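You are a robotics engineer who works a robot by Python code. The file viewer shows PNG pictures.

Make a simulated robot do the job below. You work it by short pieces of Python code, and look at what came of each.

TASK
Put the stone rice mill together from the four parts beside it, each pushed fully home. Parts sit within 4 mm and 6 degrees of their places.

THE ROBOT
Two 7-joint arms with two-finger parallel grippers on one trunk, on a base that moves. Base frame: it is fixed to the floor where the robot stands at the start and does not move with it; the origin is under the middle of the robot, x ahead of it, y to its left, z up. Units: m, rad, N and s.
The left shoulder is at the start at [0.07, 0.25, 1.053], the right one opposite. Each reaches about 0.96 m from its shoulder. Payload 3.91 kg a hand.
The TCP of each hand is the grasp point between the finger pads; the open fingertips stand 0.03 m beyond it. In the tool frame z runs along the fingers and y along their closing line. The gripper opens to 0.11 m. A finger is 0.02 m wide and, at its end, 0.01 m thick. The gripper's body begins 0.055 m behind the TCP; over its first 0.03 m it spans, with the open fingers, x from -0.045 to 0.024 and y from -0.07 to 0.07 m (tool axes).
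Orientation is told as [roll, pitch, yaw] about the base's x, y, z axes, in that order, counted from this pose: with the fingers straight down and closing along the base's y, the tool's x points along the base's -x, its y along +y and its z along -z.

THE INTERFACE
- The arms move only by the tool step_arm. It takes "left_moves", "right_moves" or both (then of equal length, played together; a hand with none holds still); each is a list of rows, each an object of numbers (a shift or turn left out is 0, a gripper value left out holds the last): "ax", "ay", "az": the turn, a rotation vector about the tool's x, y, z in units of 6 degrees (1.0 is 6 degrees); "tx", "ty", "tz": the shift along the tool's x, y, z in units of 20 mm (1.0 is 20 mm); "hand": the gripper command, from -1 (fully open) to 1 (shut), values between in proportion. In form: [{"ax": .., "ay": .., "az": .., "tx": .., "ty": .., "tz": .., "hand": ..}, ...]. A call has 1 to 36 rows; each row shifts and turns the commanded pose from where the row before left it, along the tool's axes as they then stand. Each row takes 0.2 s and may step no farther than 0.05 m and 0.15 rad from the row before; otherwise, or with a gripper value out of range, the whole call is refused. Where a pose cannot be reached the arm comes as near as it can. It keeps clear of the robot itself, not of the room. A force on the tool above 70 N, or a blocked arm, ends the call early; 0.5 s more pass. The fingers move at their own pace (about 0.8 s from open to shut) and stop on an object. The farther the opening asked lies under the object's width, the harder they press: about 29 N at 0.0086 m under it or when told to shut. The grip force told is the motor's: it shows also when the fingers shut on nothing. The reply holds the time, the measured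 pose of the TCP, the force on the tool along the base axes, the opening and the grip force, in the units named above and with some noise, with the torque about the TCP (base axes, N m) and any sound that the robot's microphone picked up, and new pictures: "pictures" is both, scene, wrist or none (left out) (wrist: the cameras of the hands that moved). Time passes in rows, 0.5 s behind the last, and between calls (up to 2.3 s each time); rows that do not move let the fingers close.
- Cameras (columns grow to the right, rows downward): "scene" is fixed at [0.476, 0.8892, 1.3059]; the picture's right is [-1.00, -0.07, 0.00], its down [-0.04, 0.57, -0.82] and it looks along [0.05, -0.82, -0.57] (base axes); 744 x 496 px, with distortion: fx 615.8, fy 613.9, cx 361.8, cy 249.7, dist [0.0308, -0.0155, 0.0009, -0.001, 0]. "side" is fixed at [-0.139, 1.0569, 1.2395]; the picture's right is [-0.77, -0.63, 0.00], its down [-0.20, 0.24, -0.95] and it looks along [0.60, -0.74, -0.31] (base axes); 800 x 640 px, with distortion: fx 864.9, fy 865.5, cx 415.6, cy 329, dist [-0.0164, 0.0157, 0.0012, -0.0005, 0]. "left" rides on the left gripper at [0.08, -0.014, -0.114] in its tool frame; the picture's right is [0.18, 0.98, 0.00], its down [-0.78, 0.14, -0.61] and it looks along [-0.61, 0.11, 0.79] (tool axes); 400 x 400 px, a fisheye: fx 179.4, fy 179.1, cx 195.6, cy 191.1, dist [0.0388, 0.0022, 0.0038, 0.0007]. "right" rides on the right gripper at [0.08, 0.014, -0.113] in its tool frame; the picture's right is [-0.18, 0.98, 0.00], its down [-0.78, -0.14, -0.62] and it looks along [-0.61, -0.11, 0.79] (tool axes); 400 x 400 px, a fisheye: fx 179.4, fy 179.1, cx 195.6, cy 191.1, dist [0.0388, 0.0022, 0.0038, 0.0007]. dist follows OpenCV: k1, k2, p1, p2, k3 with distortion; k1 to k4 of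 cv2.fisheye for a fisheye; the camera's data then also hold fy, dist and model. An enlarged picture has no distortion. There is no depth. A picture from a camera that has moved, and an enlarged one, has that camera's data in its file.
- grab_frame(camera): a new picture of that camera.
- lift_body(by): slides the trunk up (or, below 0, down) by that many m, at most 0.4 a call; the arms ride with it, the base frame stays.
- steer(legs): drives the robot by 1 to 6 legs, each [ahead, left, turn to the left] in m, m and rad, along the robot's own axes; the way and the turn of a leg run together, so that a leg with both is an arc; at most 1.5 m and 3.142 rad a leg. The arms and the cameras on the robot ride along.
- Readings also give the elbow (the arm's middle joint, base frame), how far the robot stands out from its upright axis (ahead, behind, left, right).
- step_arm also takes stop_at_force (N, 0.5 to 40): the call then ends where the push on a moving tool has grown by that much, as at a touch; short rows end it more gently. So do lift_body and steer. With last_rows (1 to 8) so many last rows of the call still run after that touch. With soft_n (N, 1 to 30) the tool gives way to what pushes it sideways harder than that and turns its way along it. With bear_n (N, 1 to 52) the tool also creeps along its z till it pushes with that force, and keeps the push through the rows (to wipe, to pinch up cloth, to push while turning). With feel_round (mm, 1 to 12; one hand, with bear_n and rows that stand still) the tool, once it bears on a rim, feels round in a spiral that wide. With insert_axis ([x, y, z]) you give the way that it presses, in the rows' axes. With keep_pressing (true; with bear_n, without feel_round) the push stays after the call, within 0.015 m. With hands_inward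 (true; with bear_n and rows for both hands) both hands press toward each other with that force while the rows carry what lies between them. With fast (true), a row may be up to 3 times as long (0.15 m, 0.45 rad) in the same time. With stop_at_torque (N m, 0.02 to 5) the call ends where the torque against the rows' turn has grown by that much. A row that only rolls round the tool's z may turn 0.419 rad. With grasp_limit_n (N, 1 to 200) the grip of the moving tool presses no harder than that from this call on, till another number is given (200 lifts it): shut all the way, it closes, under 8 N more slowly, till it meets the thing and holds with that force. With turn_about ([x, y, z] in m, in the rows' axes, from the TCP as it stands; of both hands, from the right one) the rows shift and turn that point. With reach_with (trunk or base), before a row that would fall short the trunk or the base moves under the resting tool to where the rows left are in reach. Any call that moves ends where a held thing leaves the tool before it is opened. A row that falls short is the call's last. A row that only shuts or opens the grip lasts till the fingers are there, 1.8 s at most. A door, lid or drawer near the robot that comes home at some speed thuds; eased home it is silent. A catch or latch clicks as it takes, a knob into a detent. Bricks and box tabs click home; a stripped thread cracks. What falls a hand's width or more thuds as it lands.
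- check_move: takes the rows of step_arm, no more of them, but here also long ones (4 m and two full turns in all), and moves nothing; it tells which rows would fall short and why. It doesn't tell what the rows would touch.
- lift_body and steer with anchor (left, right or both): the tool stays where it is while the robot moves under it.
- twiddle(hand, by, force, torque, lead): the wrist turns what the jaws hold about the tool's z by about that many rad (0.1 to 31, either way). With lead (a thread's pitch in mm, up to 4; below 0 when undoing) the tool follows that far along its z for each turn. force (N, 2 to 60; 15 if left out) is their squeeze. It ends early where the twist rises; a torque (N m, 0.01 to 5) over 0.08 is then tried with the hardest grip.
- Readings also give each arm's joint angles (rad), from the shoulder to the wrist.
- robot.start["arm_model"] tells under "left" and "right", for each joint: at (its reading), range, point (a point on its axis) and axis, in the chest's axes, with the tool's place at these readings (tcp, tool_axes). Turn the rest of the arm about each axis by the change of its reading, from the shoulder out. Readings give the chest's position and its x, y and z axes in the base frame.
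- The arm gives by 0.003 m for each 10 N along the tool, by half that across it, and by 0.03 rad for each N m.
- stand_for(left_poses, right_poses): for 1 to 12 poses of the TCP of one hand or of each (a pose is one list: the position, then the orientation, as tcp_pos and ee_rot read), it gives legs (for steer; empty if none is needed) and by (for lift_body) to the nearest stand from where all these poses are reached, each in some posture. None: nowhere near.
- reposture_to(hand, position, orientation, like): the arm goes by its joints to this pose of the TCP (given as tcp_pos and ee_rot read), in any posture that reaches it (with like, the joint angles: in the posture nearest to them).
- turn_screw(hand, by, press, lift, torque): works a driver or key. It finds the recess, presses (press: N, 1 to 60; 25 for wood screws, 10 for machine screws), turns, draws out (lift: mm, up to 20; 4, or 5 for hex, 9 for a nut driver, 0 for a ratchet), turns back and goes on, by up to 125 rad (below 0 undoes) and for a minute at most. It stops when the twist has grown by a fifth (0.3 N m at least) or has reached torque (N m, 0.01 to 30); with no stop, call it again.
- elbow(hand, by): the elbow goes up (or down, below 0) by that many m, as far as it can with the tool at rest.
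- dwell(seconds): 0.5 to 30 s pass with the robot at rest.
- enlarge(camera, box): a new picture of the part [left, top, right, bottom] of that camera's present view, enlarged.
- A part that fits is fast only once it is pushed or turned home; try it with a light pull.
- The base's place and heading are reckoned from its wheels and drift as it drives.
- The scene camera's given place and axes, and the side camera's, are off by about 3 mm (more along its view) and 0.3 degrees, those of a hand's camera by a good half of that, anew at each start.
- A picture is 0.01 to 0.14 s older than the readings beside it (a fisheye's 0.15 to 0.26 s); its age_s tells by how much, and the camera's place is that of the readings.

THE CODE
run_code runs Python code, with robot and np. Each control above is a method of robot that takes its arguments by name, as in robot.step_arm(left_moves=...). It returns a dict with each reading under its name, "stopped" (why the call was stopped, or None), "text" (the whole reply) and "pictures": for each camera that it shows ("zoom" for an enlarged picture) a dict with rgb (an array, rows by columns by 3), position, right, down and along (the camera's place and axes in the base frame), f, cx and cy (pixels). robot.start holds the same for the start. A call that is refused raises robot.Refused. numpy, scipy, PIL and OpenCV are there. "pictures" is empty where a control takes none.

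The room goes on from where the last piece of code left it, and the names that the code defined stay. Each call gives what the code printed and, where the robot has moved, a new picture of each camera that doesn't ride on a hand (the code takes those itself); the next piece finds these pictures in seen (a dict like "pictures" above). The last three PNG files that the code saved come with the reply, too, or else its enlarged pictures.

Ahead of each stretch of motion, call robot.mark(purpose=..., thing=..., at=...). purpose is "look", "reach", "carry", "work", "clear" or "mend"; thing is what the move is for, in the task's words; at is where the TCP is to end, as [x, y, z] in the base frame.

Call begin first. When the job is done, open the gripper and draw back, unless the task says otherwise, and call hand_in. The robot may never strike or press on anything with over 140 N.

Request:
begin()

```text
The code runs in /workdir/runs/start0.
time: 0.0
left_tcp_pos: [0.4742, 0.4685, 1.0768]
left_ee_rot: [0.0, -0.002, 0.003]
left_contact_force: [-0.4, 0.6, -0.4]
left_ft_torque: [-0.01, 0.01, -0.01]
left_width: 0.1102
left_grasp_force: 0.0
left_joint angles: [-0.187, 2.063, 0.403, 1.824, 2.084, -1.616, 0.412]
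left_elbow: [0.1219, 0.5986, 1.2409]
right_tcp_pos: [0.4914, -0.0954, 0.9765]
right_ee_rot: [-0.002, 0.002, 0.0]
right_contact_force: [-0.2, -0.4, 0.6]
right_ft_torque: [-0.02, 0.01, 0.0]
right_width: 0.1099
right_grasp_force: 0.1
right_joint angles: [1.424, 0.499, -1.077, 1.97, -1.529, 2.009, -1.695]
right_elbow: [0.4279, -0.4262, 1.0107]
trunk travel left (down, up): [-0.488, 0.452]
robot x, y, heading: [-0.0026, 0.0008, -0.003]
stands out: [0.536, 0.29, 0.684, 0.505]
chest position: [0.0035, 0.0015, 1.0521]
chest axes: [[1.0, 0.0, -0.0033], [0.0, 1.0, -0.0011], [0.0033, 0.0011, 1.0]]
at 0 s; pictures: scene, side
```

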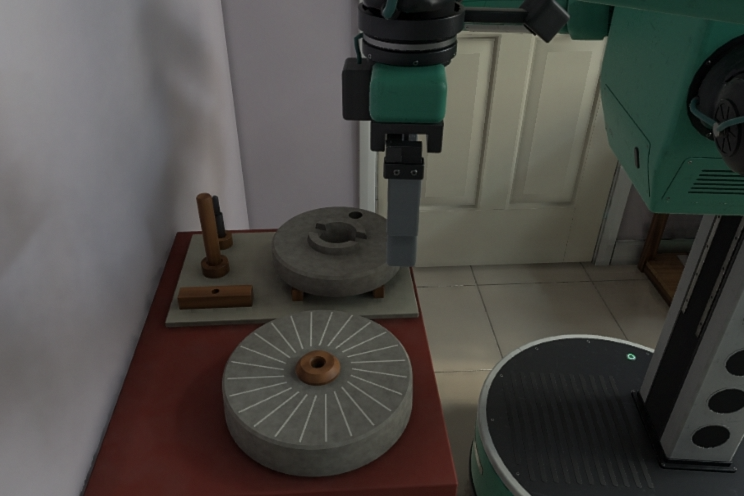

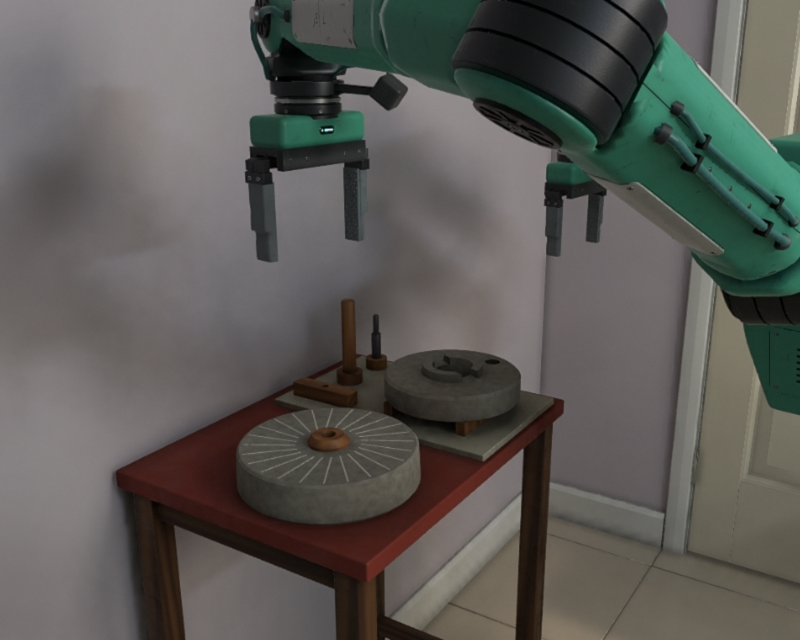

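```python
from PIL import Image
import json
print(robot.start.keys())
print(json.dumps(robot.start["arm_model"],default=str)[:3000])
def sv(p,name):
    Image.fromarray(np.asarray(p['rgb']).astype(np.uint8)).save(name)
Z={}
def zoom(cam,box,name):
    r=robot.enlarge(camera=cam,box=box)
    p=r['pictures']['zoom']; Z[name]=p; sv(p,name+'.png')
    print(name,{k:v for k,v in p.items() if k!='rgb'},p['rgb'].shape)
    return p
zoom('scene',[160,180,290,320],'s1')
zoom('scene',[260,190,420,320],'s2')
zoom('scene',[210,295,430,485],'s3')
```

```text
dict_keys(['stopped', 'text', 'time', 'left_tcp_pos', 'left_ee_rot', 'left_contact_force', 'left_ft_torque', 'left_width', 'left_grasp_force', 'left_joint angles', 'left_elbow', 'right_tcp_pos', 'right_ee_rot', 'right_contact_force', 'right_ft_torque', 'right_width', 'right_grasp_force', 'right_joint angles', 'right_elbow', 'trunk travel left (down, up)', 'robot x, y, heading', 'stands out', 'chest position', 'chest axes', 'pictures', 'arm_model'])
{"left": {"at": [-0.18692, 2.0628, 0.40247, 1.82335, 2.08375, -1.61548, 0.41225], "range": [[-1.15192, 2.96706], [-0.40143, 2.56563], [-2.56563, 2.56563], [0.03491, 2.51327], [-2.86234, 2.86234], [-2.00713, 2.00713], [-3.00197, 3.00197]], "point": [[0.0665, 0.1732, 0.0008], [0.0665, 0.2488, 0.0008], [0.0769, 0.3545, 0.0567], [0.1204, 0.5974, 0.1904], [0.2353, 0.5663, 0.2062], [0.4656, 0.4658, 0.2186], [0.4659, 0.4659, 0.1636]], "axis": [[0.0, -1.0, -0.0011], [0.9832, 0.0002, -0.1826], [-0.0862, -0.8809, -0.4654], [0.2371, 0.4356, -0.8684], [-0.9154, 0.3995, -0.0495], [-0.3998, -0.9166, -0.0038], [-0.0059, -0.0015, 1.0]], "slides": [false, false, false, false, false, false, false], "tcp": [0.4667, 0.4661, 0.0286], "tool_axes": [[-1.0, -0.001, -0.0059], [-0.001, 1.0, 0.0015], [0.0059, 0.0015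, -1.0]]}, "right": {"at": [1.42401, 0.49951, -1.07687, 1.9703, -1.52873, 2.00957, -1.69402], "range": [[-1.15192, 2.96706], [-0.40143, 2.56563], [-2.56563, 2.56563], [0.03491, 2.51327], [-2.86234, 2.86234], [-2.00713, 2.00713], [-3.00197, 3.00197]], "point": [[0.0665, -0.1756, 0.0004], [0.0665, -0.2512, 0.0003], [0.1708, -0.3087, -0.0149], [0.4237, -0.4273, -0.0419], [0.4564, -0.3238, 0.0094], [0.4839, -0.0979, 0.1168], [0.4842, -0.0979, 0.0618]], "axis": [[0.0, -1.0, -0.0011], [-0.1429, 0.0011, -0.9897], [0.8688, -0.4789, -0.126], [-0.099, -0.4172, 0.9034], [0.1091, 0.8978, 0.4266], [-0.9924, 0.1231, -0.0053], [0.0055, 0.0013, -1.0]], "slides": [false, false, false, false, false, false, false], "tcp": [0.4849, -0.0977, -0.0732], "tool_axes": [[-1.0, 0.0001, -0.0055], [0.0001, 1.0, 0.0013], [0.0055, 0.0013, -1.0]]}}
s1 {'position': array([0.476 , 0.8892, 1.3059]), 'right': array([-0.9979, -0.065 ,  0.    ]), 'down': array([-0.0368,  0.5651, -0.8242]), 'along': array([ 0.0536, -0.8224, -0.5663]), 'f': 2195.7, 'cx': 858.0, 'cy': 249.0, 'age_s': 0.038} (500, 744, 3)
s2 {'position': array([0.476 , 0.8892, 1.3059]), 'right': array([-0.9979, -0.065 ,  0.    ]), 'down': array([-0.0368,  0.5651, -0.8242]), 'along': array([ 0.0536, -0.8224, -0.5663]), 'f': 2364.1, 'cx': 455.2, 'cy': 229.8, 'age_s': 0.038} (500, 744, 3)
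s3 {'position': array([0.476 , 0.8892, 1.3059]), 'right': array([-0.9979, -0.065 ,  0.    ]), 'down': array([-0.0368,  0.5651, -0.8242]), 'along': array([ 0.0536, -0.8224, -0.5663]), 'f': 1626.1, 'cx': 481.7, 'cy': -119.7, 'age_s': 0.038} (500, 744, 3)
at 0 s; pictures: s1.png, s2.png, s3.png
```

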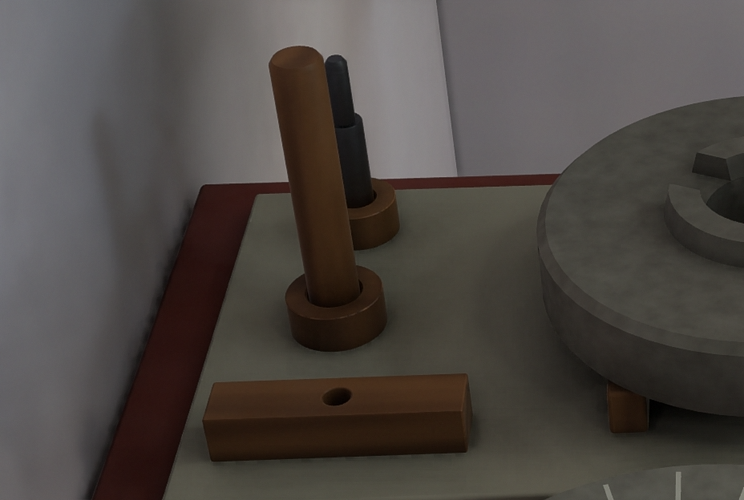

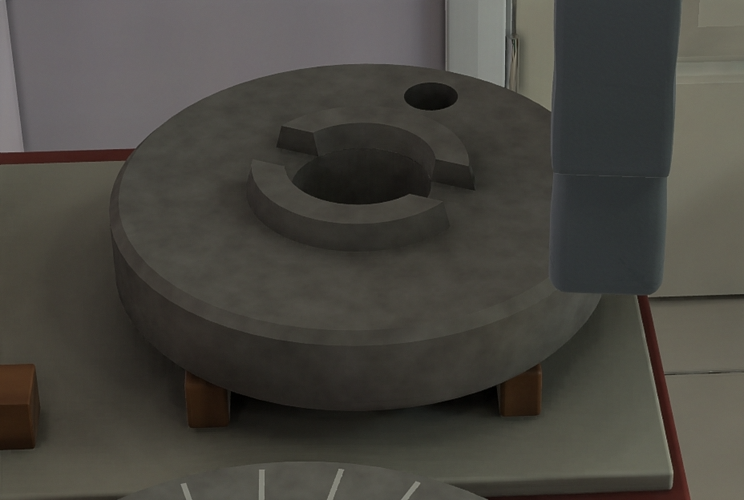

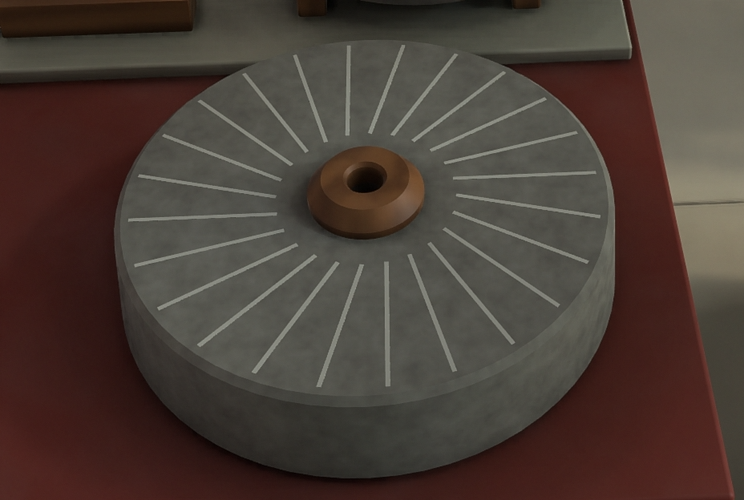

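```python
zoom('side',[280,285,410,415],'d1')
zoom('side',[375,330,535,450],'d2')
zoom('side',[225,390,435,530],'d3')
```

```text
d1 {'position': array([-0.139 ,  1.0569,  1.2395]), 'right': array([-0.7742, -0.6329,  0.    ]), 'down': array([-0.195 ,  0.2385, -0.9514]), 'along': array([ 0.6021, -0.7366, -0.308 ]), 'f': 4260.2, 'cx': 747.7, 'cy': 216.9, 'age_s': 0.042} (640, 800, 3)
d2 {'position': array([-0.139 ,  1.0569,  1.2395]), 'right': array([-0.7742, -0.6329,  0.    ]), 'down': array([-0.195 ,  0.2385, -0.9514]), 'along': array([ 0.6021, -0.7366, -0.308 ]), 'f': 4322.3, 'cx': 202.8, 'cy': 15.2, 'age_s': 0.042} (640, 800, 3)
d3 {'position': array([-0.139 ,  1.0569,  1.2395]), 'right': array([-0.7742, -0.6329,  0.    ]), 'down': array([-0.195 ,  0.2385, -0.9514]), 'along': array([ 0.6021, -0.7366, -0.308 ]), 'f': 3292.0, 'cx': 725.9, 'cy': -178.5, 'age_s': 0.042} (640, 800, 3)
at 0 s; pictures: d1.png, d2.png, d3.png
```

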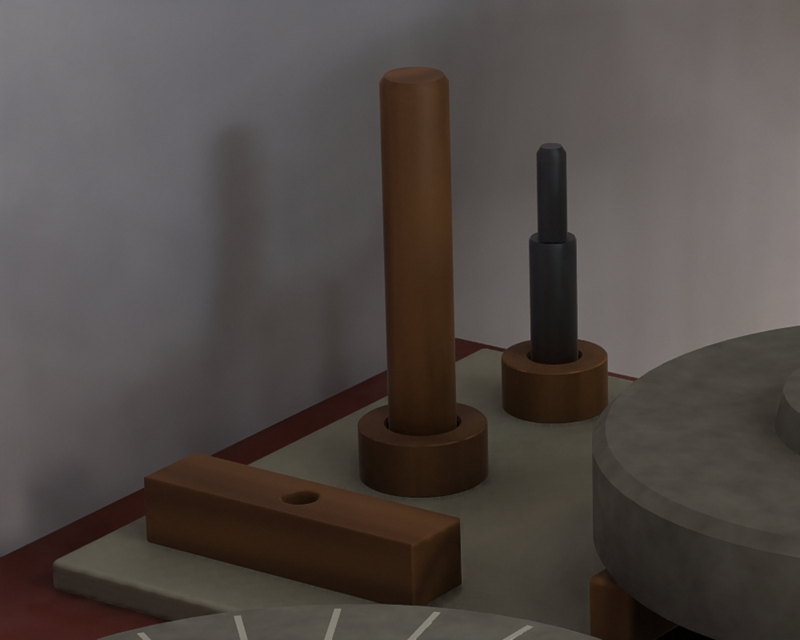

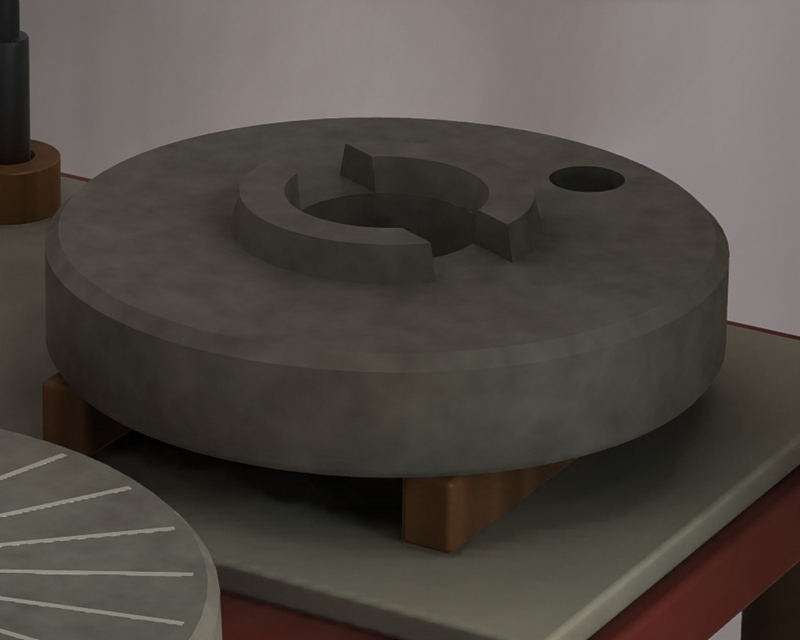

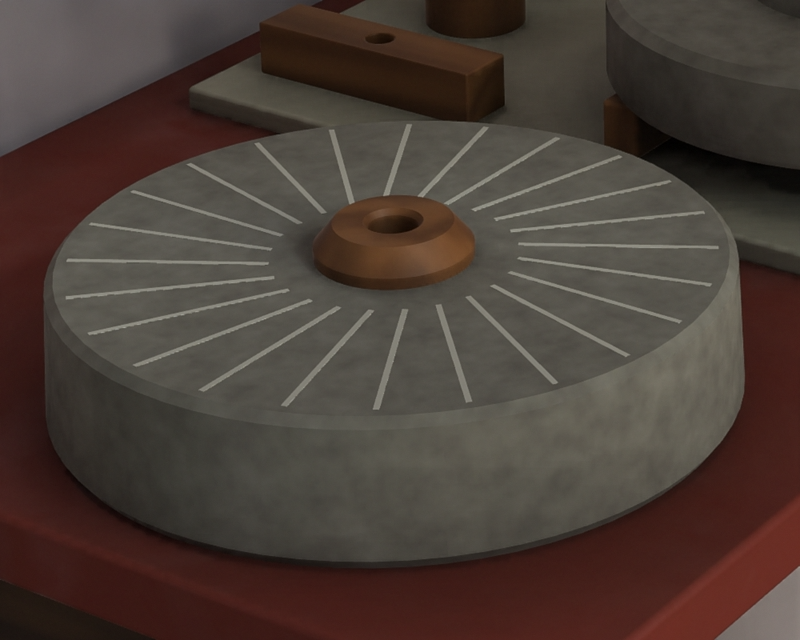

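```python
for c in ['left','right']:
    r=robot.grab_frame(camera=c); p=r['pictures'][c]; Z[c+'0']=p
    Image.fromarray(p['rgb']).resize((800,800),Image.LANCZOS).save(c+'0.png')
    print({k:v for k,v in p.items() if k!='rgb'})
```

```text
{'position': array([0.3944, 0.4534, 1.1897]), 'right': array([-1.792e-01,  9.838e-01, -5.000e-04]), 'down': array([0.7757, 0.1416, 0.6151]), 'along': array([ 0.6052,  0.1099, -0.7885]), 'f': 179.4, 'cx': 195.6, 'cy': 191.1, 'fy': 179.1, 'dist': array([0.0388, 0.0022, 0.0038, 0.0007]), 'model': 'fisheye', 'age_s': 0.154}
{'position': array([ 0.4105, -0.0807,  1.0927]), 'right': array([ 0.1803,  0.9836, -0.0019]), 'down': array([ 0.7762, -0.1411,  0.6144]), 'along': array([ 0.6041, -0.1122, -0.7889]), 'f': 179.4, 'cx': 195.6, 'cy': 191.1, 'fy': 179.1, 'dist': array([0.0388, 0.0022, 0.0038, 0.0007]), 'model': 'fisheye', 'age_s': 0.172}
at 0 s; pictures: left0.png, right0.png
```

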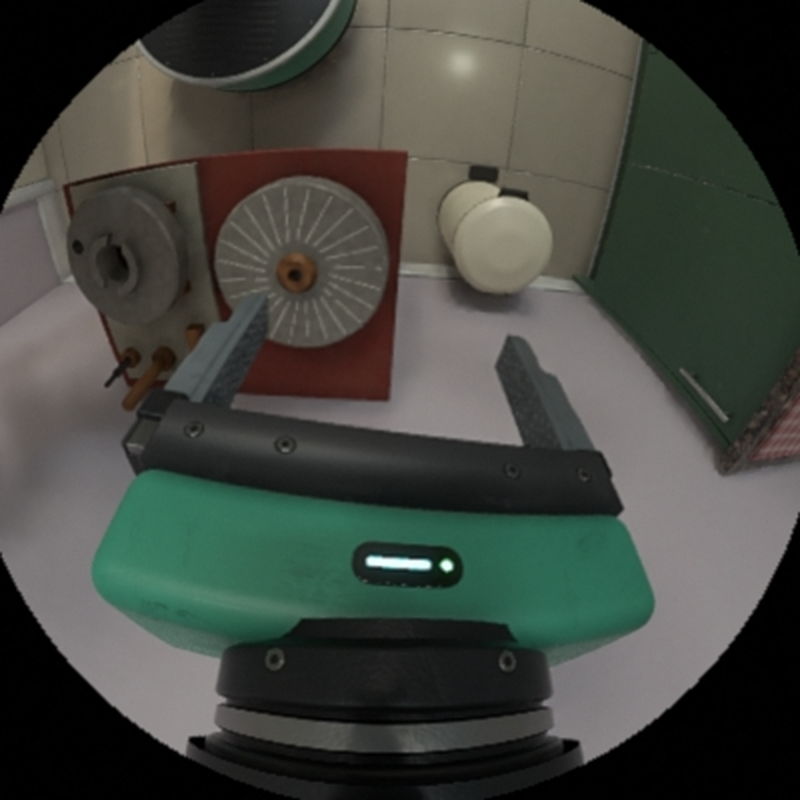

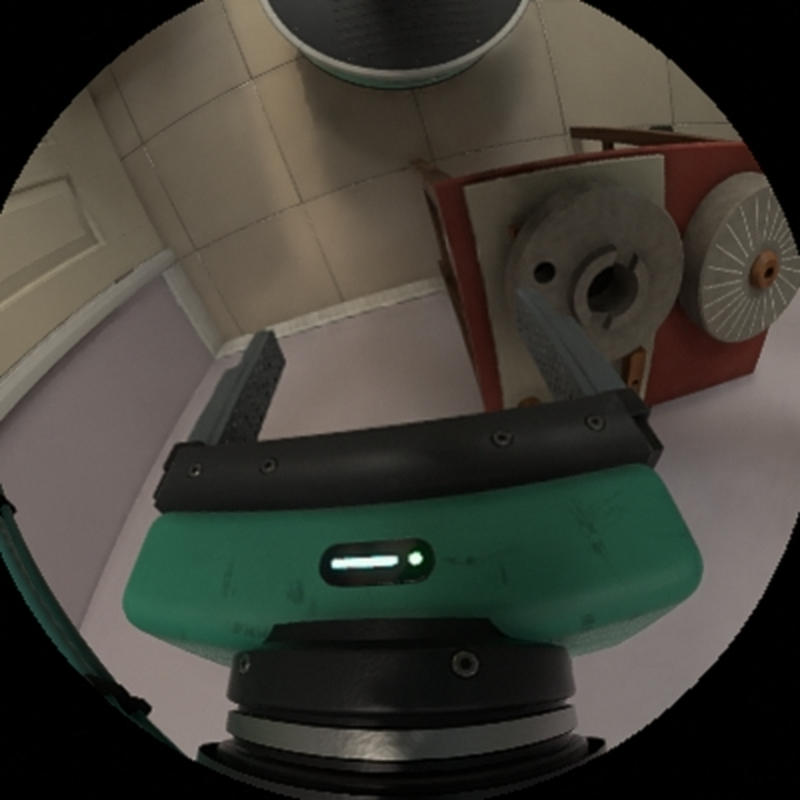

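```python
import cv2
def ray(p,u,v):
    if p.get('model')=='fisheye':
        K=np.array([[p['f'],0,p['cx']],[0,p['fy'],p['cy']],[0,0,1]])
        x,y=cv2.fisheye.undistortPoints(np.array([[[u,v]]],float),K,np.array(p['dist'],float))[0,0]
    else:
        x=(u-p['cx'])/p['f']; y=(v-p['cy'])/p.get('fy',p['f'])
    d=p['right']*x+p['down']*y+p['along']
    return np.array(p['position']),d/np.linalg.norm(d)
def tri(*obs):
    A=np.zeros((3,3));b=np.zeros(3);R=[]
    for n,u,v in obs:
        o,d=ray(Z[n],u,v);M=np.eye(3)-np.outer(d,d);A+=M;b+=M@o;R.append((o,M))
    X=np.linalg.solve(A,b)
    return X.round(4),[round(float(np.linalg.norm(M@(X-o))),4) for o,M in R]
def onz(n,u,v,z):
    o,d=ray(Z[n],u,v);return o+d*(z-o[2])/d[2]
def proj(p,X):
    X=np.atleast_2d(X)-p['position']
    c=np.stack([X@p['right'],X@p['down'],X@p['along']],1)
    if p.get('model')=='fisheye':
        r=np.hypot(c[:,0],c[:,1]);th=np.arctan2(r,c[:,2]);k=p['dist']
        td=th*(1+k[0]*th**2+k[1]*th**4+k[2]*th**6+k[3]*th**8)
        return np.stack([p['cx']+p['f']*td*c[:,0]/r,p['cy']+p['fy']*td*c[:,1]/r],1)
    return np.stack([p['cx']+p['f']*c[:,0]/c[:,2],p['cy']+p['f']*c[:,1]/c[:,2]],1)
print('pin top',tri(('s1',336,59),('d1',551.5,146)))
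print('pin shoulder',tri(('s1',344,120),('d1',553,237)))
print('pin cup top',tri(('s1',354,197),('d1',554.5,356)))
print('handle top',tri(('s1',296,58),('d1',414,75)))
print('handle cup top',tri(('s1',335,292),('d1',423,424)))
print('bar hole',tri(('s1',337.5,396.5),('d1',300.5,497)))
print('bar corners',tri(('s1',203,420),('d1',144,478)),tri(('s1',213,383),('d1',196,453)),tri(('s1',467,374),('d1',461,517)),tri(('s1',465,411),('d1',413,545)))
print('bar bottom',tri(('s1',210,461),('d1',147,541)))
print('bush hole',tri(('s3',365.5,177),('d3',393,221)))
print('runner hole',tri(('s2',431,96),('d2',587.5,179)))
print('collar corners',tri(('s2',282,126),('d2',346,144)),tri(('s2',443,202),('d2',431,241)),tri(('s2',411,194),('d2',402,228)),tri(('s2',314,132),('d2',373,157)))
zoom('scene',[185,185,250,285],'s4')
zoom('right',[240,80,360,200],'r1')
zoom('left',[20,80,140,210],'l1')
```

```text
pin top (array([0.7599, 0.0606, 0.8286]), [0.0017, 0.0017])
pin shoulder (array([0.7609, 0.0595, 0.7966]), [0.0017, 0.0017])
pin cup top (array([0.7624, 0.0579, 0.754 ]), [0.0016, 0.0016])
handle top (array([0.7511, 0.134 , 0.8708]), [0.0017, 0.0017])
handle cup top (array([0.7511, 0.1337, 0.7547]), [0.0014, 0.0014])
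bar hole (array([0.7292, 0.2107, 0.759 ]), [0.0013, 0.0013])
bar corners (array([0.7785, 0.2289, 0.7587]), [0.001, 0.001]) (array([0.7822, 0.2038, 0.7581]), [0.0015, 0.0015]) (array([0.6805, 0.1918, 0.7587]), [0.0016, 0.0016]) (array([0.6761, 0.217 , 0.7592]), [0.0012, 0.0012])
bar bottom (array([0.7795, 0.2282, 0.7372]), [0.0012, 0.0012])
bush hole (array([0.5614, 0.3712, 0.7875]), [0.0008, 0.0008])
runner hole (array([0.5408, 0.0448, 0.7937]), [0.0015, 0.0015])
collar corners (array([0.5973, 0.0898, 0.8045]), [0.0014, 0.0014]) (array([0.529 , 0.1401, 0.8048]), [0.0017, 0.0017]) (array([0.5417, 0.1363, 0.8049]), [0.0013, 0.0013]) (array([0.5839, 0.094 , 0.8048]), [0.0013, 0.0013])
s4 {'position': array([0.476 , 0.8892, 1.3059]), 'right': array([-0.9979, -0.065 ,  0.    ]), 'down': array([-0.0368,  0.5651, -0.8242]), 'along': array([ 0.0536, -0.8224, -0.5663]), 'f': 3078.0, 'cx': 1091.2, 'cy': 323.7, 'age_s': 0.038} (500, 744, 3)
r1 {'position': array([ 0.4105, -0.0807,  1.0927]), 'right': array([ 0.1803,  0.9836, -0.0019]), 'down': array([ 0.7762, -0.1411,  0.6144]), 'along': array([ 0.6041, -0.1122, -0.7889]), 'f': 333.8, 'cx': -84.3, 'cy': 352.6, 'age_s': 0.172} (400, 400, 3)
l1 {'position': array([0.3944, 0.4534, 1.1897]), 'right': array([-1.792e-01,  9.838e-01, -5.000e-04]), 'down': array([0.7757, 0.1416, 0.6151]), 'along': array([ 0.6052,  0.1099, -0.7885]), 'f': 302.8, 'cx': 496.8, 'cy': 334.8, 'age_s': 0.154} (400, 400, 3)
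at 0 s; pictures: s4.png, r1.png, l1.png
```

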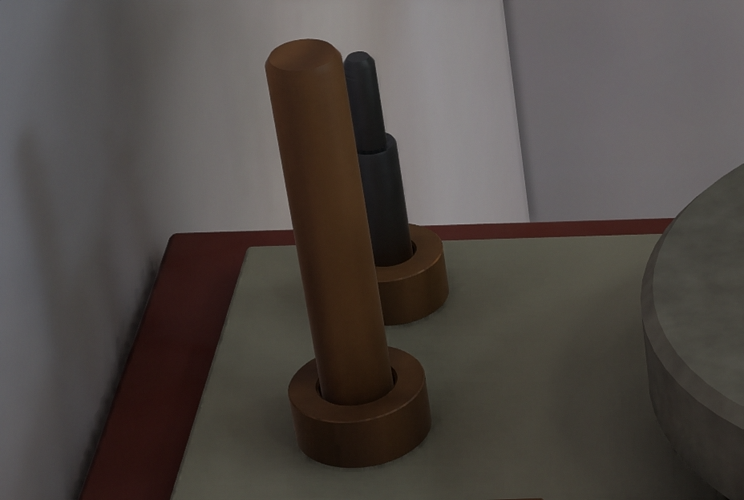

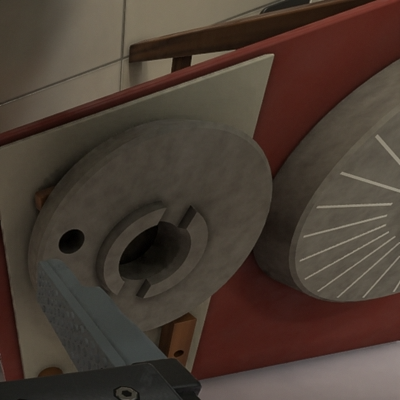

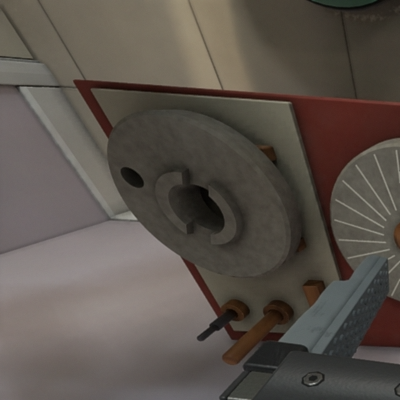

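```python
def zoom(cam,box,name,sc=None,gam=0.7,show=True):
    r=robot.enlarge(camera=cam,box=box)
    p=r['pictures']['zoom']; p['cam']=cam; Z[name]=p
    if show:
        im=(255*(np.asarray(p['rgb'])/255.)**gam).astype(np.uint8)
        if sc is None: sc=2 if cam in('left','right') else 1
        Image.fromarray(im).resize((im.shape[1]*sc,im.shape[0]*sc),Image.BICUBIC).save(name+'.png')
    print(name,p['f'],p['cx'],p['cy'],p['position'],p['along'])
    return p
for n in Z:
    Z[n]['cam']={'s':'scene','d':'side','r':'right','l':'left'}[n[0]]
zoom('right',[262,112,332,182],'r2')
zoom('left',[128,116,168,156],'l2')
zoom('left',[48,160,102,214],'l3')
```

```text
r2 662.4 -255.9 407.8 [ 0.4105 -0.0807  1.0927] [ 0.6041 -0.1122 -0.7889]
l2 1492.2 627.3 694.3 [0.3944 0.4534 1.1897] [ 0.6052  0.1099 -0.7885]
l3 839.5 876.3 224.6 [0.3944 0.4534 1.1897] [ 0.6052  0.1099 -0.7885]
at 0 s; pictures: r2.png, l2.png, l3.png
```

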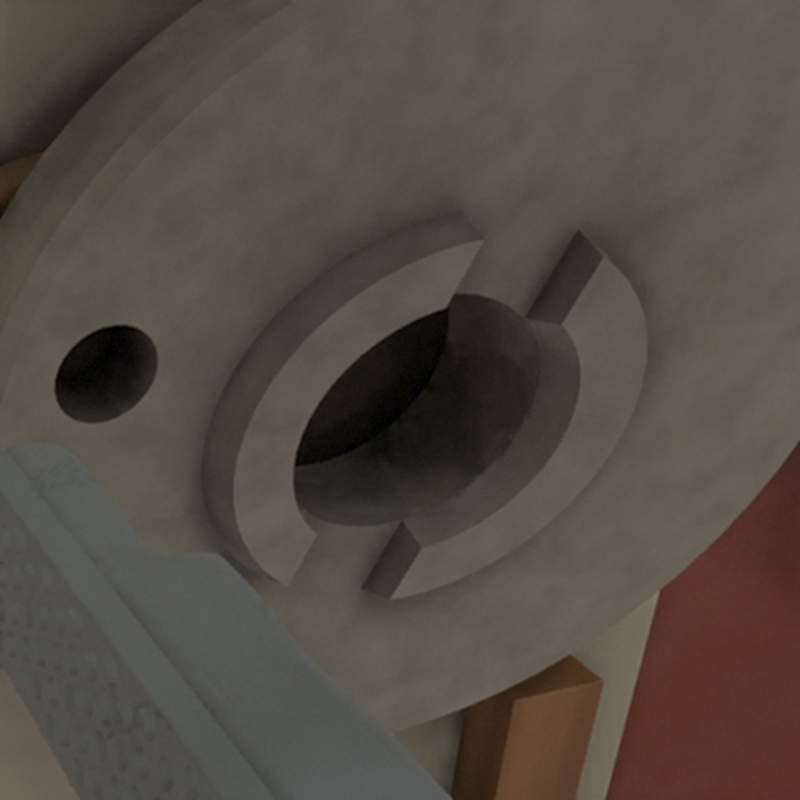

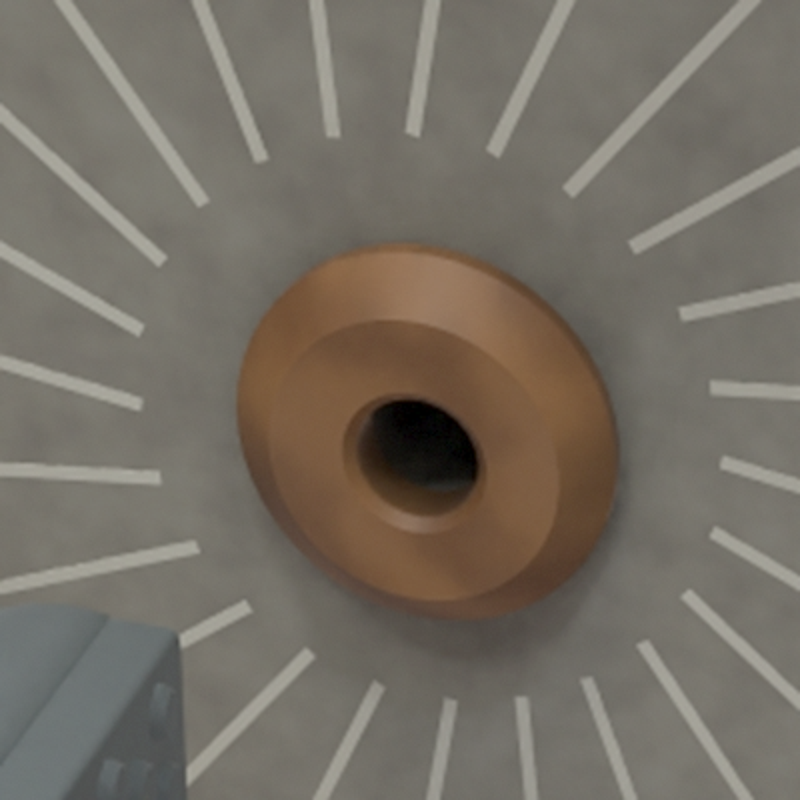

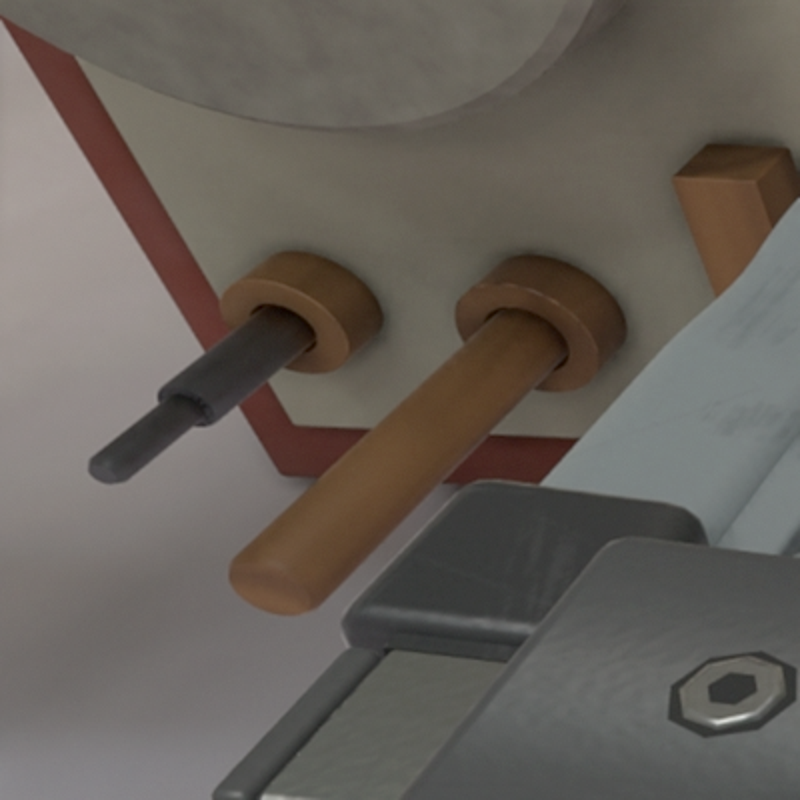

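```python
zoom('right',[366,118,398,152],'r3')
zoom('left',[32,108,76,152],'l4')
zoom('right',[302,168,334,200],'r4')
```

```text
r3 217.5 -66.7 466.3 [ 0.4105 -0.0807  1.0927] [ 0.6041 -0.1122 -0.7889]
l4 727.9 968.6 539.3 [0.3944 0.4534 1.1897] [ 0.6052  0.1099 -0.7885]
r4 1421.1 -942.1 269.3 [ 0.4105 -0.0807  1.0927] [ 0.6041 -0.1122 -0.7889]
at 0 s; pictures: r3.png, l4.png, r4.png
```

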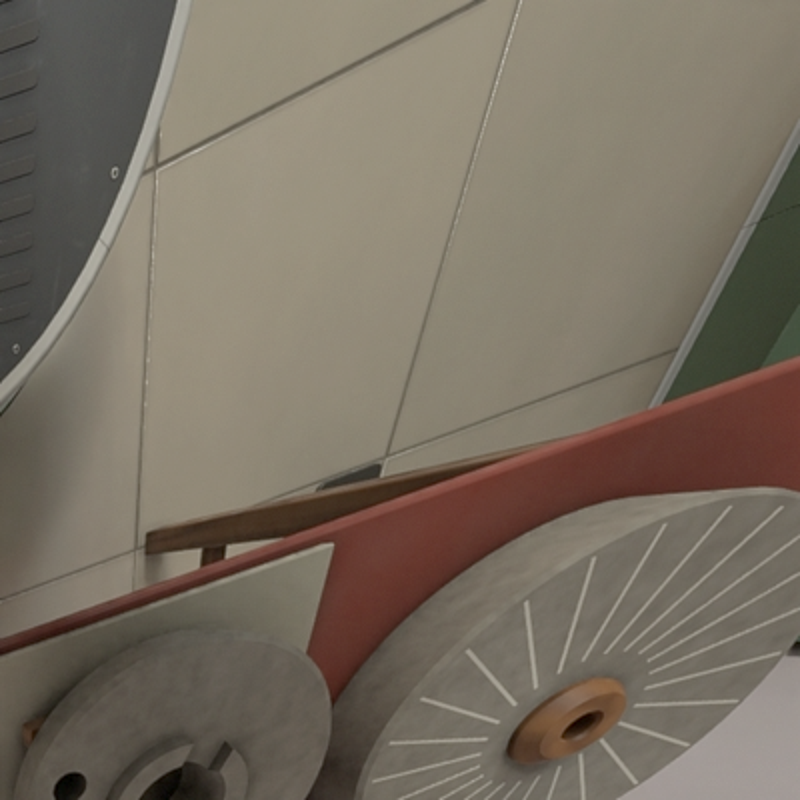

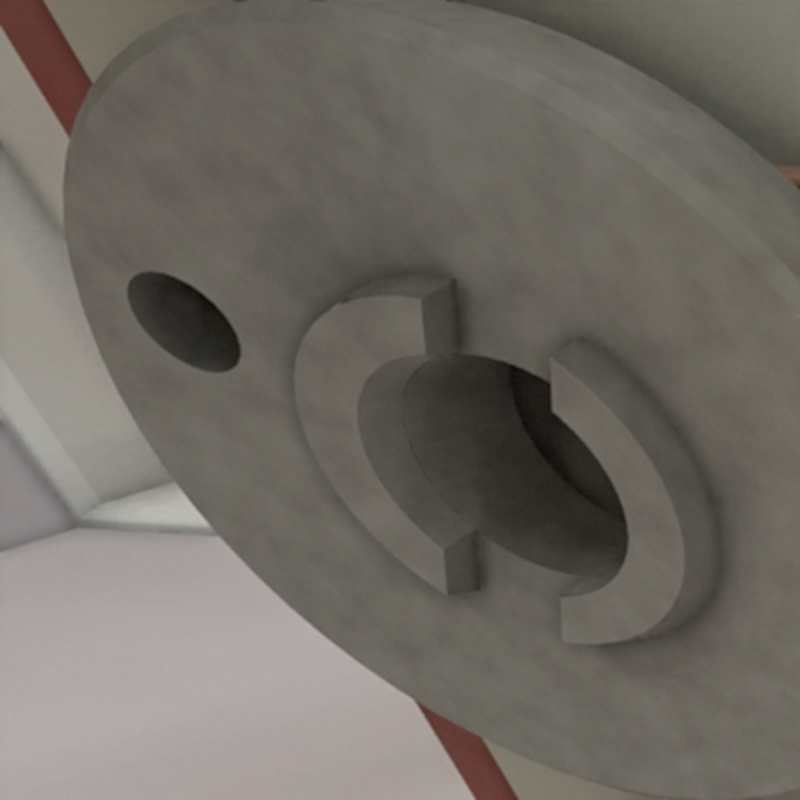

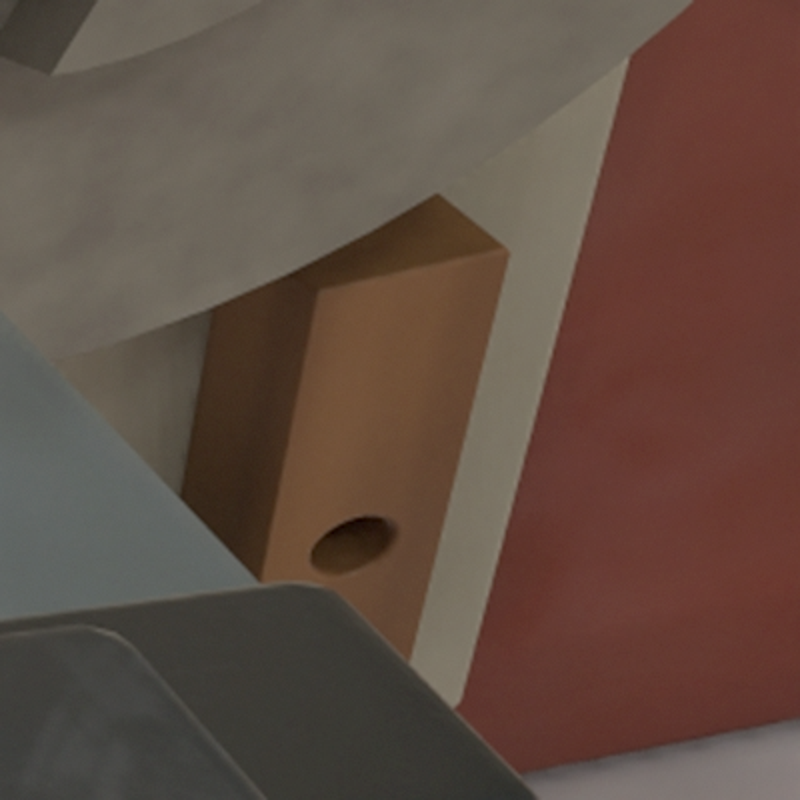

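```python
from scipy.optimize import least_squares
from scipy.spatial.transform import Rotation as Rot
OB={
'A2o':[('s2',282,126),('d2',346,144),('r2',289,586),('l4',447,595)],
'A2i':[('s2',314,132),('d2',373,157),('r2',317,532),('l4',445,549)],
'B1o':[('s2',443,202),('d2',431,241),('r2',603,258),('l4',551,358)],
'B1i':[('s2',411,194),('d2',402,228),('r2',561,324),('l4',553,412)],
'A1o':[('s2',470,166),('d2',508,224),('r2',484,239),('l4',422,297)],
'A1i':[('s2',436,159),('d2',478,209),('r2',449,309),('l4',426,355)],
'B2o':[('s2',253,160),('r2',391,599),('l4',562,641)],
'B2i':[('s2',284,165),('d2',298,173),('r2',422,547),('l4',561,598)],
'rhole':[('s2',431,96),('d2',587.5,179),('r2',106.5,373.5),('l4',184.5,322)],
'bush':[('s3',365.5,177),('d3',393,221),('l2',415,463),('r3',582,725)],
'barhole':[('s1',337.5,396.5),('d1',300.5,497),('r4',354,545)],
'bar1':[('s1',467,374),('d1',461,517),('r4',319,290),('l3',675,178)],
'bar2':[('s1',465,411),('d1',413,545),('r4',509,252),('l3',756,181)],
'bar3':[('s1',203,420),('d1',144,478)],
'bar4':[('s1',213,383),('d1',196,453)],
'bar3b':[('s1',210,461),('d1',147,541)],
'pintop':[('s1',336,59),('d1',551.5,146),('l3',105,471)],
'pinsh':[('s1',344,120),('d1',553,237),('l3',187,408)],
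'pincup':[('s1',354,197),('d1',554.5,356),('l3',285,327)],
'htop':[('s1',296,58),('d1',414,75),('l3',270,588)],
'hcup':[('s1',335,292),('d1',423,424),('l3',527,337)],
}
cams=['scene','side','left','right']
def corr(p,c):
    R=np.stack([p['right'],p['down'],p['along']],1)
    q=dict(p); q['position']=p['position']+R@c[:3]
    R2=R@Rot.from_rotvec(c[3:]).as_matrix()
    q['right'],q['down'],q['along']=R2.T
    return q
def uvs(n,u,v):
    s=2 if Z[n]['cam'] in('left','right') else 1
    return np.array([u/s,v/s])
def BA(OB):
    names=list(OB)
    X0=[tri(*[(n,*uvs(n,u,v)) for n,u,v in OB[k]])[0] for k in names]
    def res(x):
        C=x[:24].reshape(4,6);X=x[24:].reshape(-1,3);r=[]
        for i,c in enumerate(cams):
            s=1 if i<2 else .55
            r+=list(C[i]/(s*np.array([.002,.002,.004,.004,.004,.004])))
        for k,P in zip(names,X):
            for n,u,v in OB[k]:
                q=corr(Z[n],C[cams.index(Z[n]['cam'])])
                r+=list((proj(q,P)[0]-uvs(n,u,v))/(1.0 if Z[n]['cam'] in cams[:2] else .7))
        return np.array(r)
    s=least_squares(res,np.r_[np.zeros(24),np.ravel(X0)],x_scale=1e-3)
    cov=np.linalg.inv(s.jac.T@s.jac);sd=np.sqrt(np.diag(cov))
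    print('rms',np.sqrt(np.mean(s.fun[24:]**2)),np.abs(s.fun).max())
    C=dict(zip(cams,s.x[:24].reshape(4,6)));P=dict(zip(names,s.x[24:].reshape(-1,3)))
    for c in C: print(c,(C[c]*1000).round(1))
    for i,k in enumerate(names): print(k,P[k].round(4),(sd[24+3*i:27+3*i]*1000).round(1))
    return C,P
CC,PP=BA(OB)
def cz(n): return corr(Z[n],CC[Z[n]['cam']])
def onz(n,u,v,z):
    o,d=ray(cz(n),*uvs(n,u,v));return o+d*(z-o[2])/d[2]
cen=np.mean([PP[k] for k in PP if k[0] in 'AB'],0);print('runner centre',cen)
for k in PP:
    if k[0] in 'AB' or k=='rhole': d=PP[k]-cen;print(k,np.hypot(*d[:2]).round(4),np.degrees(np.arctan2(d[1],d[0])).round(1))
print('slot',[np.linalg.norm(PP['A'+s]-PP['B'+s]).round(4) for s in['1o','1i','2i','2o']])
print('bar',np.linalg.norm(PP['bar1']-PP['bar2']),np.linalg.norm(PP['bar3']-PP['bar4']),PP['bar4']-PP['bar1'],PP['bar3']-PP['bar2'])
```

```text
rms 0.5990820453699013 2.422388056219745
scene [-2.  -1.2  0.3  0.1  0.2  0.5]
side [-0.4 -0.9  3.1 -3.1  1.  -0.9]
left [ 1.1 -1.5 -1.7  0.6 -0.2 -0.8]
right [-0.3  0.7  1.5 -1.6 -0.1  0.1]
A2o [0.6004 0.0833 0.8004] [1.3 1.  1.7]
A2i [0.587  0.0876 0.8003] [1.3 1.  1.7]
B1o [0.5317 0.1339 0.8006] [1.2 1.  1.6]
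B1i [0.5448 0.1296 0.8004] [1.2 1.  1.6]
A1o [0.523  0.1084 0.8005] [1.2 1.  1.6]
A1i [0.5365 0.1044 0.8009] [1.2 1.  1.7]
B2o [0.6087 0.1088 0.8005] [1.3 1.  1.7]
B2i [0.5956 0.113  0.8005] [1.3 1.  1.7]
rhole [0.5432 0.0384 0.7895] [1.3 1.1 1.8]
bush [0.5642 0.3663 0.7833] [1.2 1.  1.6]
barhole [0.7341 0.2032 0.7531] [1.6 1.1 1.8]
bar1 [0.6845 0.185  0.753 ] [1.5 1.  1.8]
bar2 [0.6816 0.2088 0.7532] [1.5 1.  1.8]
bar3 [0.7843 0.2209 0.7523] [1.8 1.4 2. ]
bar4 [0.7881 0.1955 0.7518] [1.9 1.4 2. ]
bar3b [0.7853 0.2201 0.7306] [1.9 1.4 2. ]
pintop [0.7649 0.052  0.8232] [1.8 1.4 1.9]
pinsh [0.7662 0.0508 0.791 ] [1.8 1.4 2. ]
pincup [0.767  0.0499 0.7482] [1.8 1.5 2. ]
htop [0.7565 0.1252 0.8656] [1.7 1.3 1.7]
hcup [0.7565 0.125  0.7484] [1.7 1.3 2. ]
runner centre [0.56596599 0.10860445 0.80053419]
A2o 0.0427 -36.4
A2i 0.0298 -45.0
B1o 0.0426 143.6
B1i 0.0298 135.3
A1o 0.0429 -179.7
A1i 0.0298 -171.9
B2o 0.0428 0.2
B2i 0.0299 8.4
rhole 0.0738 -108.0
slot [np.float64(0.0269), np.float64(0.0265), np.float64(0.0268), np.float64(0.0269)]
bar 0.023991978109089946 0.025693238417491694 [ 0.10359194  0.01049822 -0.00127724] [ 0.10275575  0.01209597 -0.00089381]
at 0 s; pictures: none, as the robot has not moved
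```

```python
def circ(c,r,z,n=90):
    a=np.linspace(0,2*np.pi,n);return np.stack([c[0]+r*np.cos(a),c[1]+r*np.sin(a),np.full(n,z)],1)
def over(n,curves,sc=2,p=None):
    p=p or cz(n)
    im=(255*(np.asarray(p['rgb'])/255.)**.65).astype(np.uint8)
    im=cv2.resize(im,None,fx=sc,fy=sc,interpolation=cv2.INTER_CUBIC)
    for c in curves:
        for u,v in proj(p,c):
            if abs(u)<5000 and abs(v)<5000: cv2.circle(im,(int(round((u+.5)*sc-.5)),int(round((v+.5)*sc-.5))),1,(0,255,0),-1)
    return im
b=PP['bush'];pin=np.array([.7655,.0515]);h=PP['htop']
cur=[circ(b,.0098,.7833,30),circ(b,.0195,.7833,40),circ(b,.0265,.7745,40),circ(b,.0265,.7713,40),circ(b,.110,.7713),circ(b,.115,.725),
 circ(cen,.096,.7890),circ(cen,.100,.7850),circ(cen,.100,.7540),circ(cen,.045,.7890,50),circ(cen,.028,.7890,40),circ(PP['rhole'],.0115,.7892,30),
 circ(pin,.005,.8215,16),circ(pin,.008,.791,20),circ(pin,.008,.7484,20),circ(pin,.0175,.7484,30),circ(pin,.0175,.731,30),
 circ(h,.011,.863,24),circ(h,.011,.7484,24),circ(h,.0205,.7484,30),circ(h,.0205,.731,30)]
Image.fromarray(np.hstack([over('s4',cur)[:,400:1000],over('d1',cur)[100:1100,650:1300]])).save('o1.png')
Image.fromarray(over('d2',cur)).save('o2.png');Image.fromarray(over('d3',cur)).save('o3.png')
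print('table corners',onz('s1',201,185,.723),onz('d1',460,338,.723),onz('left0',390,399,.723),onz('left0',407,152,.723))
print('wall/floor',onz('left0',420,264,0),onz('left0',565,279,0),onz('right0',300,317,0),onz('right0',430,280,0))
```

```text
table corners [0.8582707  0.00574557 0.723     ] [0.85228765 0.00530486 0.723     ] [0.78639418 0.52349314 0.723     ] [0.40202678 0.47461789 0.723     ]
wall/floor [0.77885049 0.62405817 0.        ] [0.70824543 1.16749185 0.        ] [ 0.91124754 -0.49680593  0.        ] [ 8.60514882e-01 -3.82202772e-02 -2.22044605e-16]
at 0 s; pictures: o1.png, o2.png, o3.png
```

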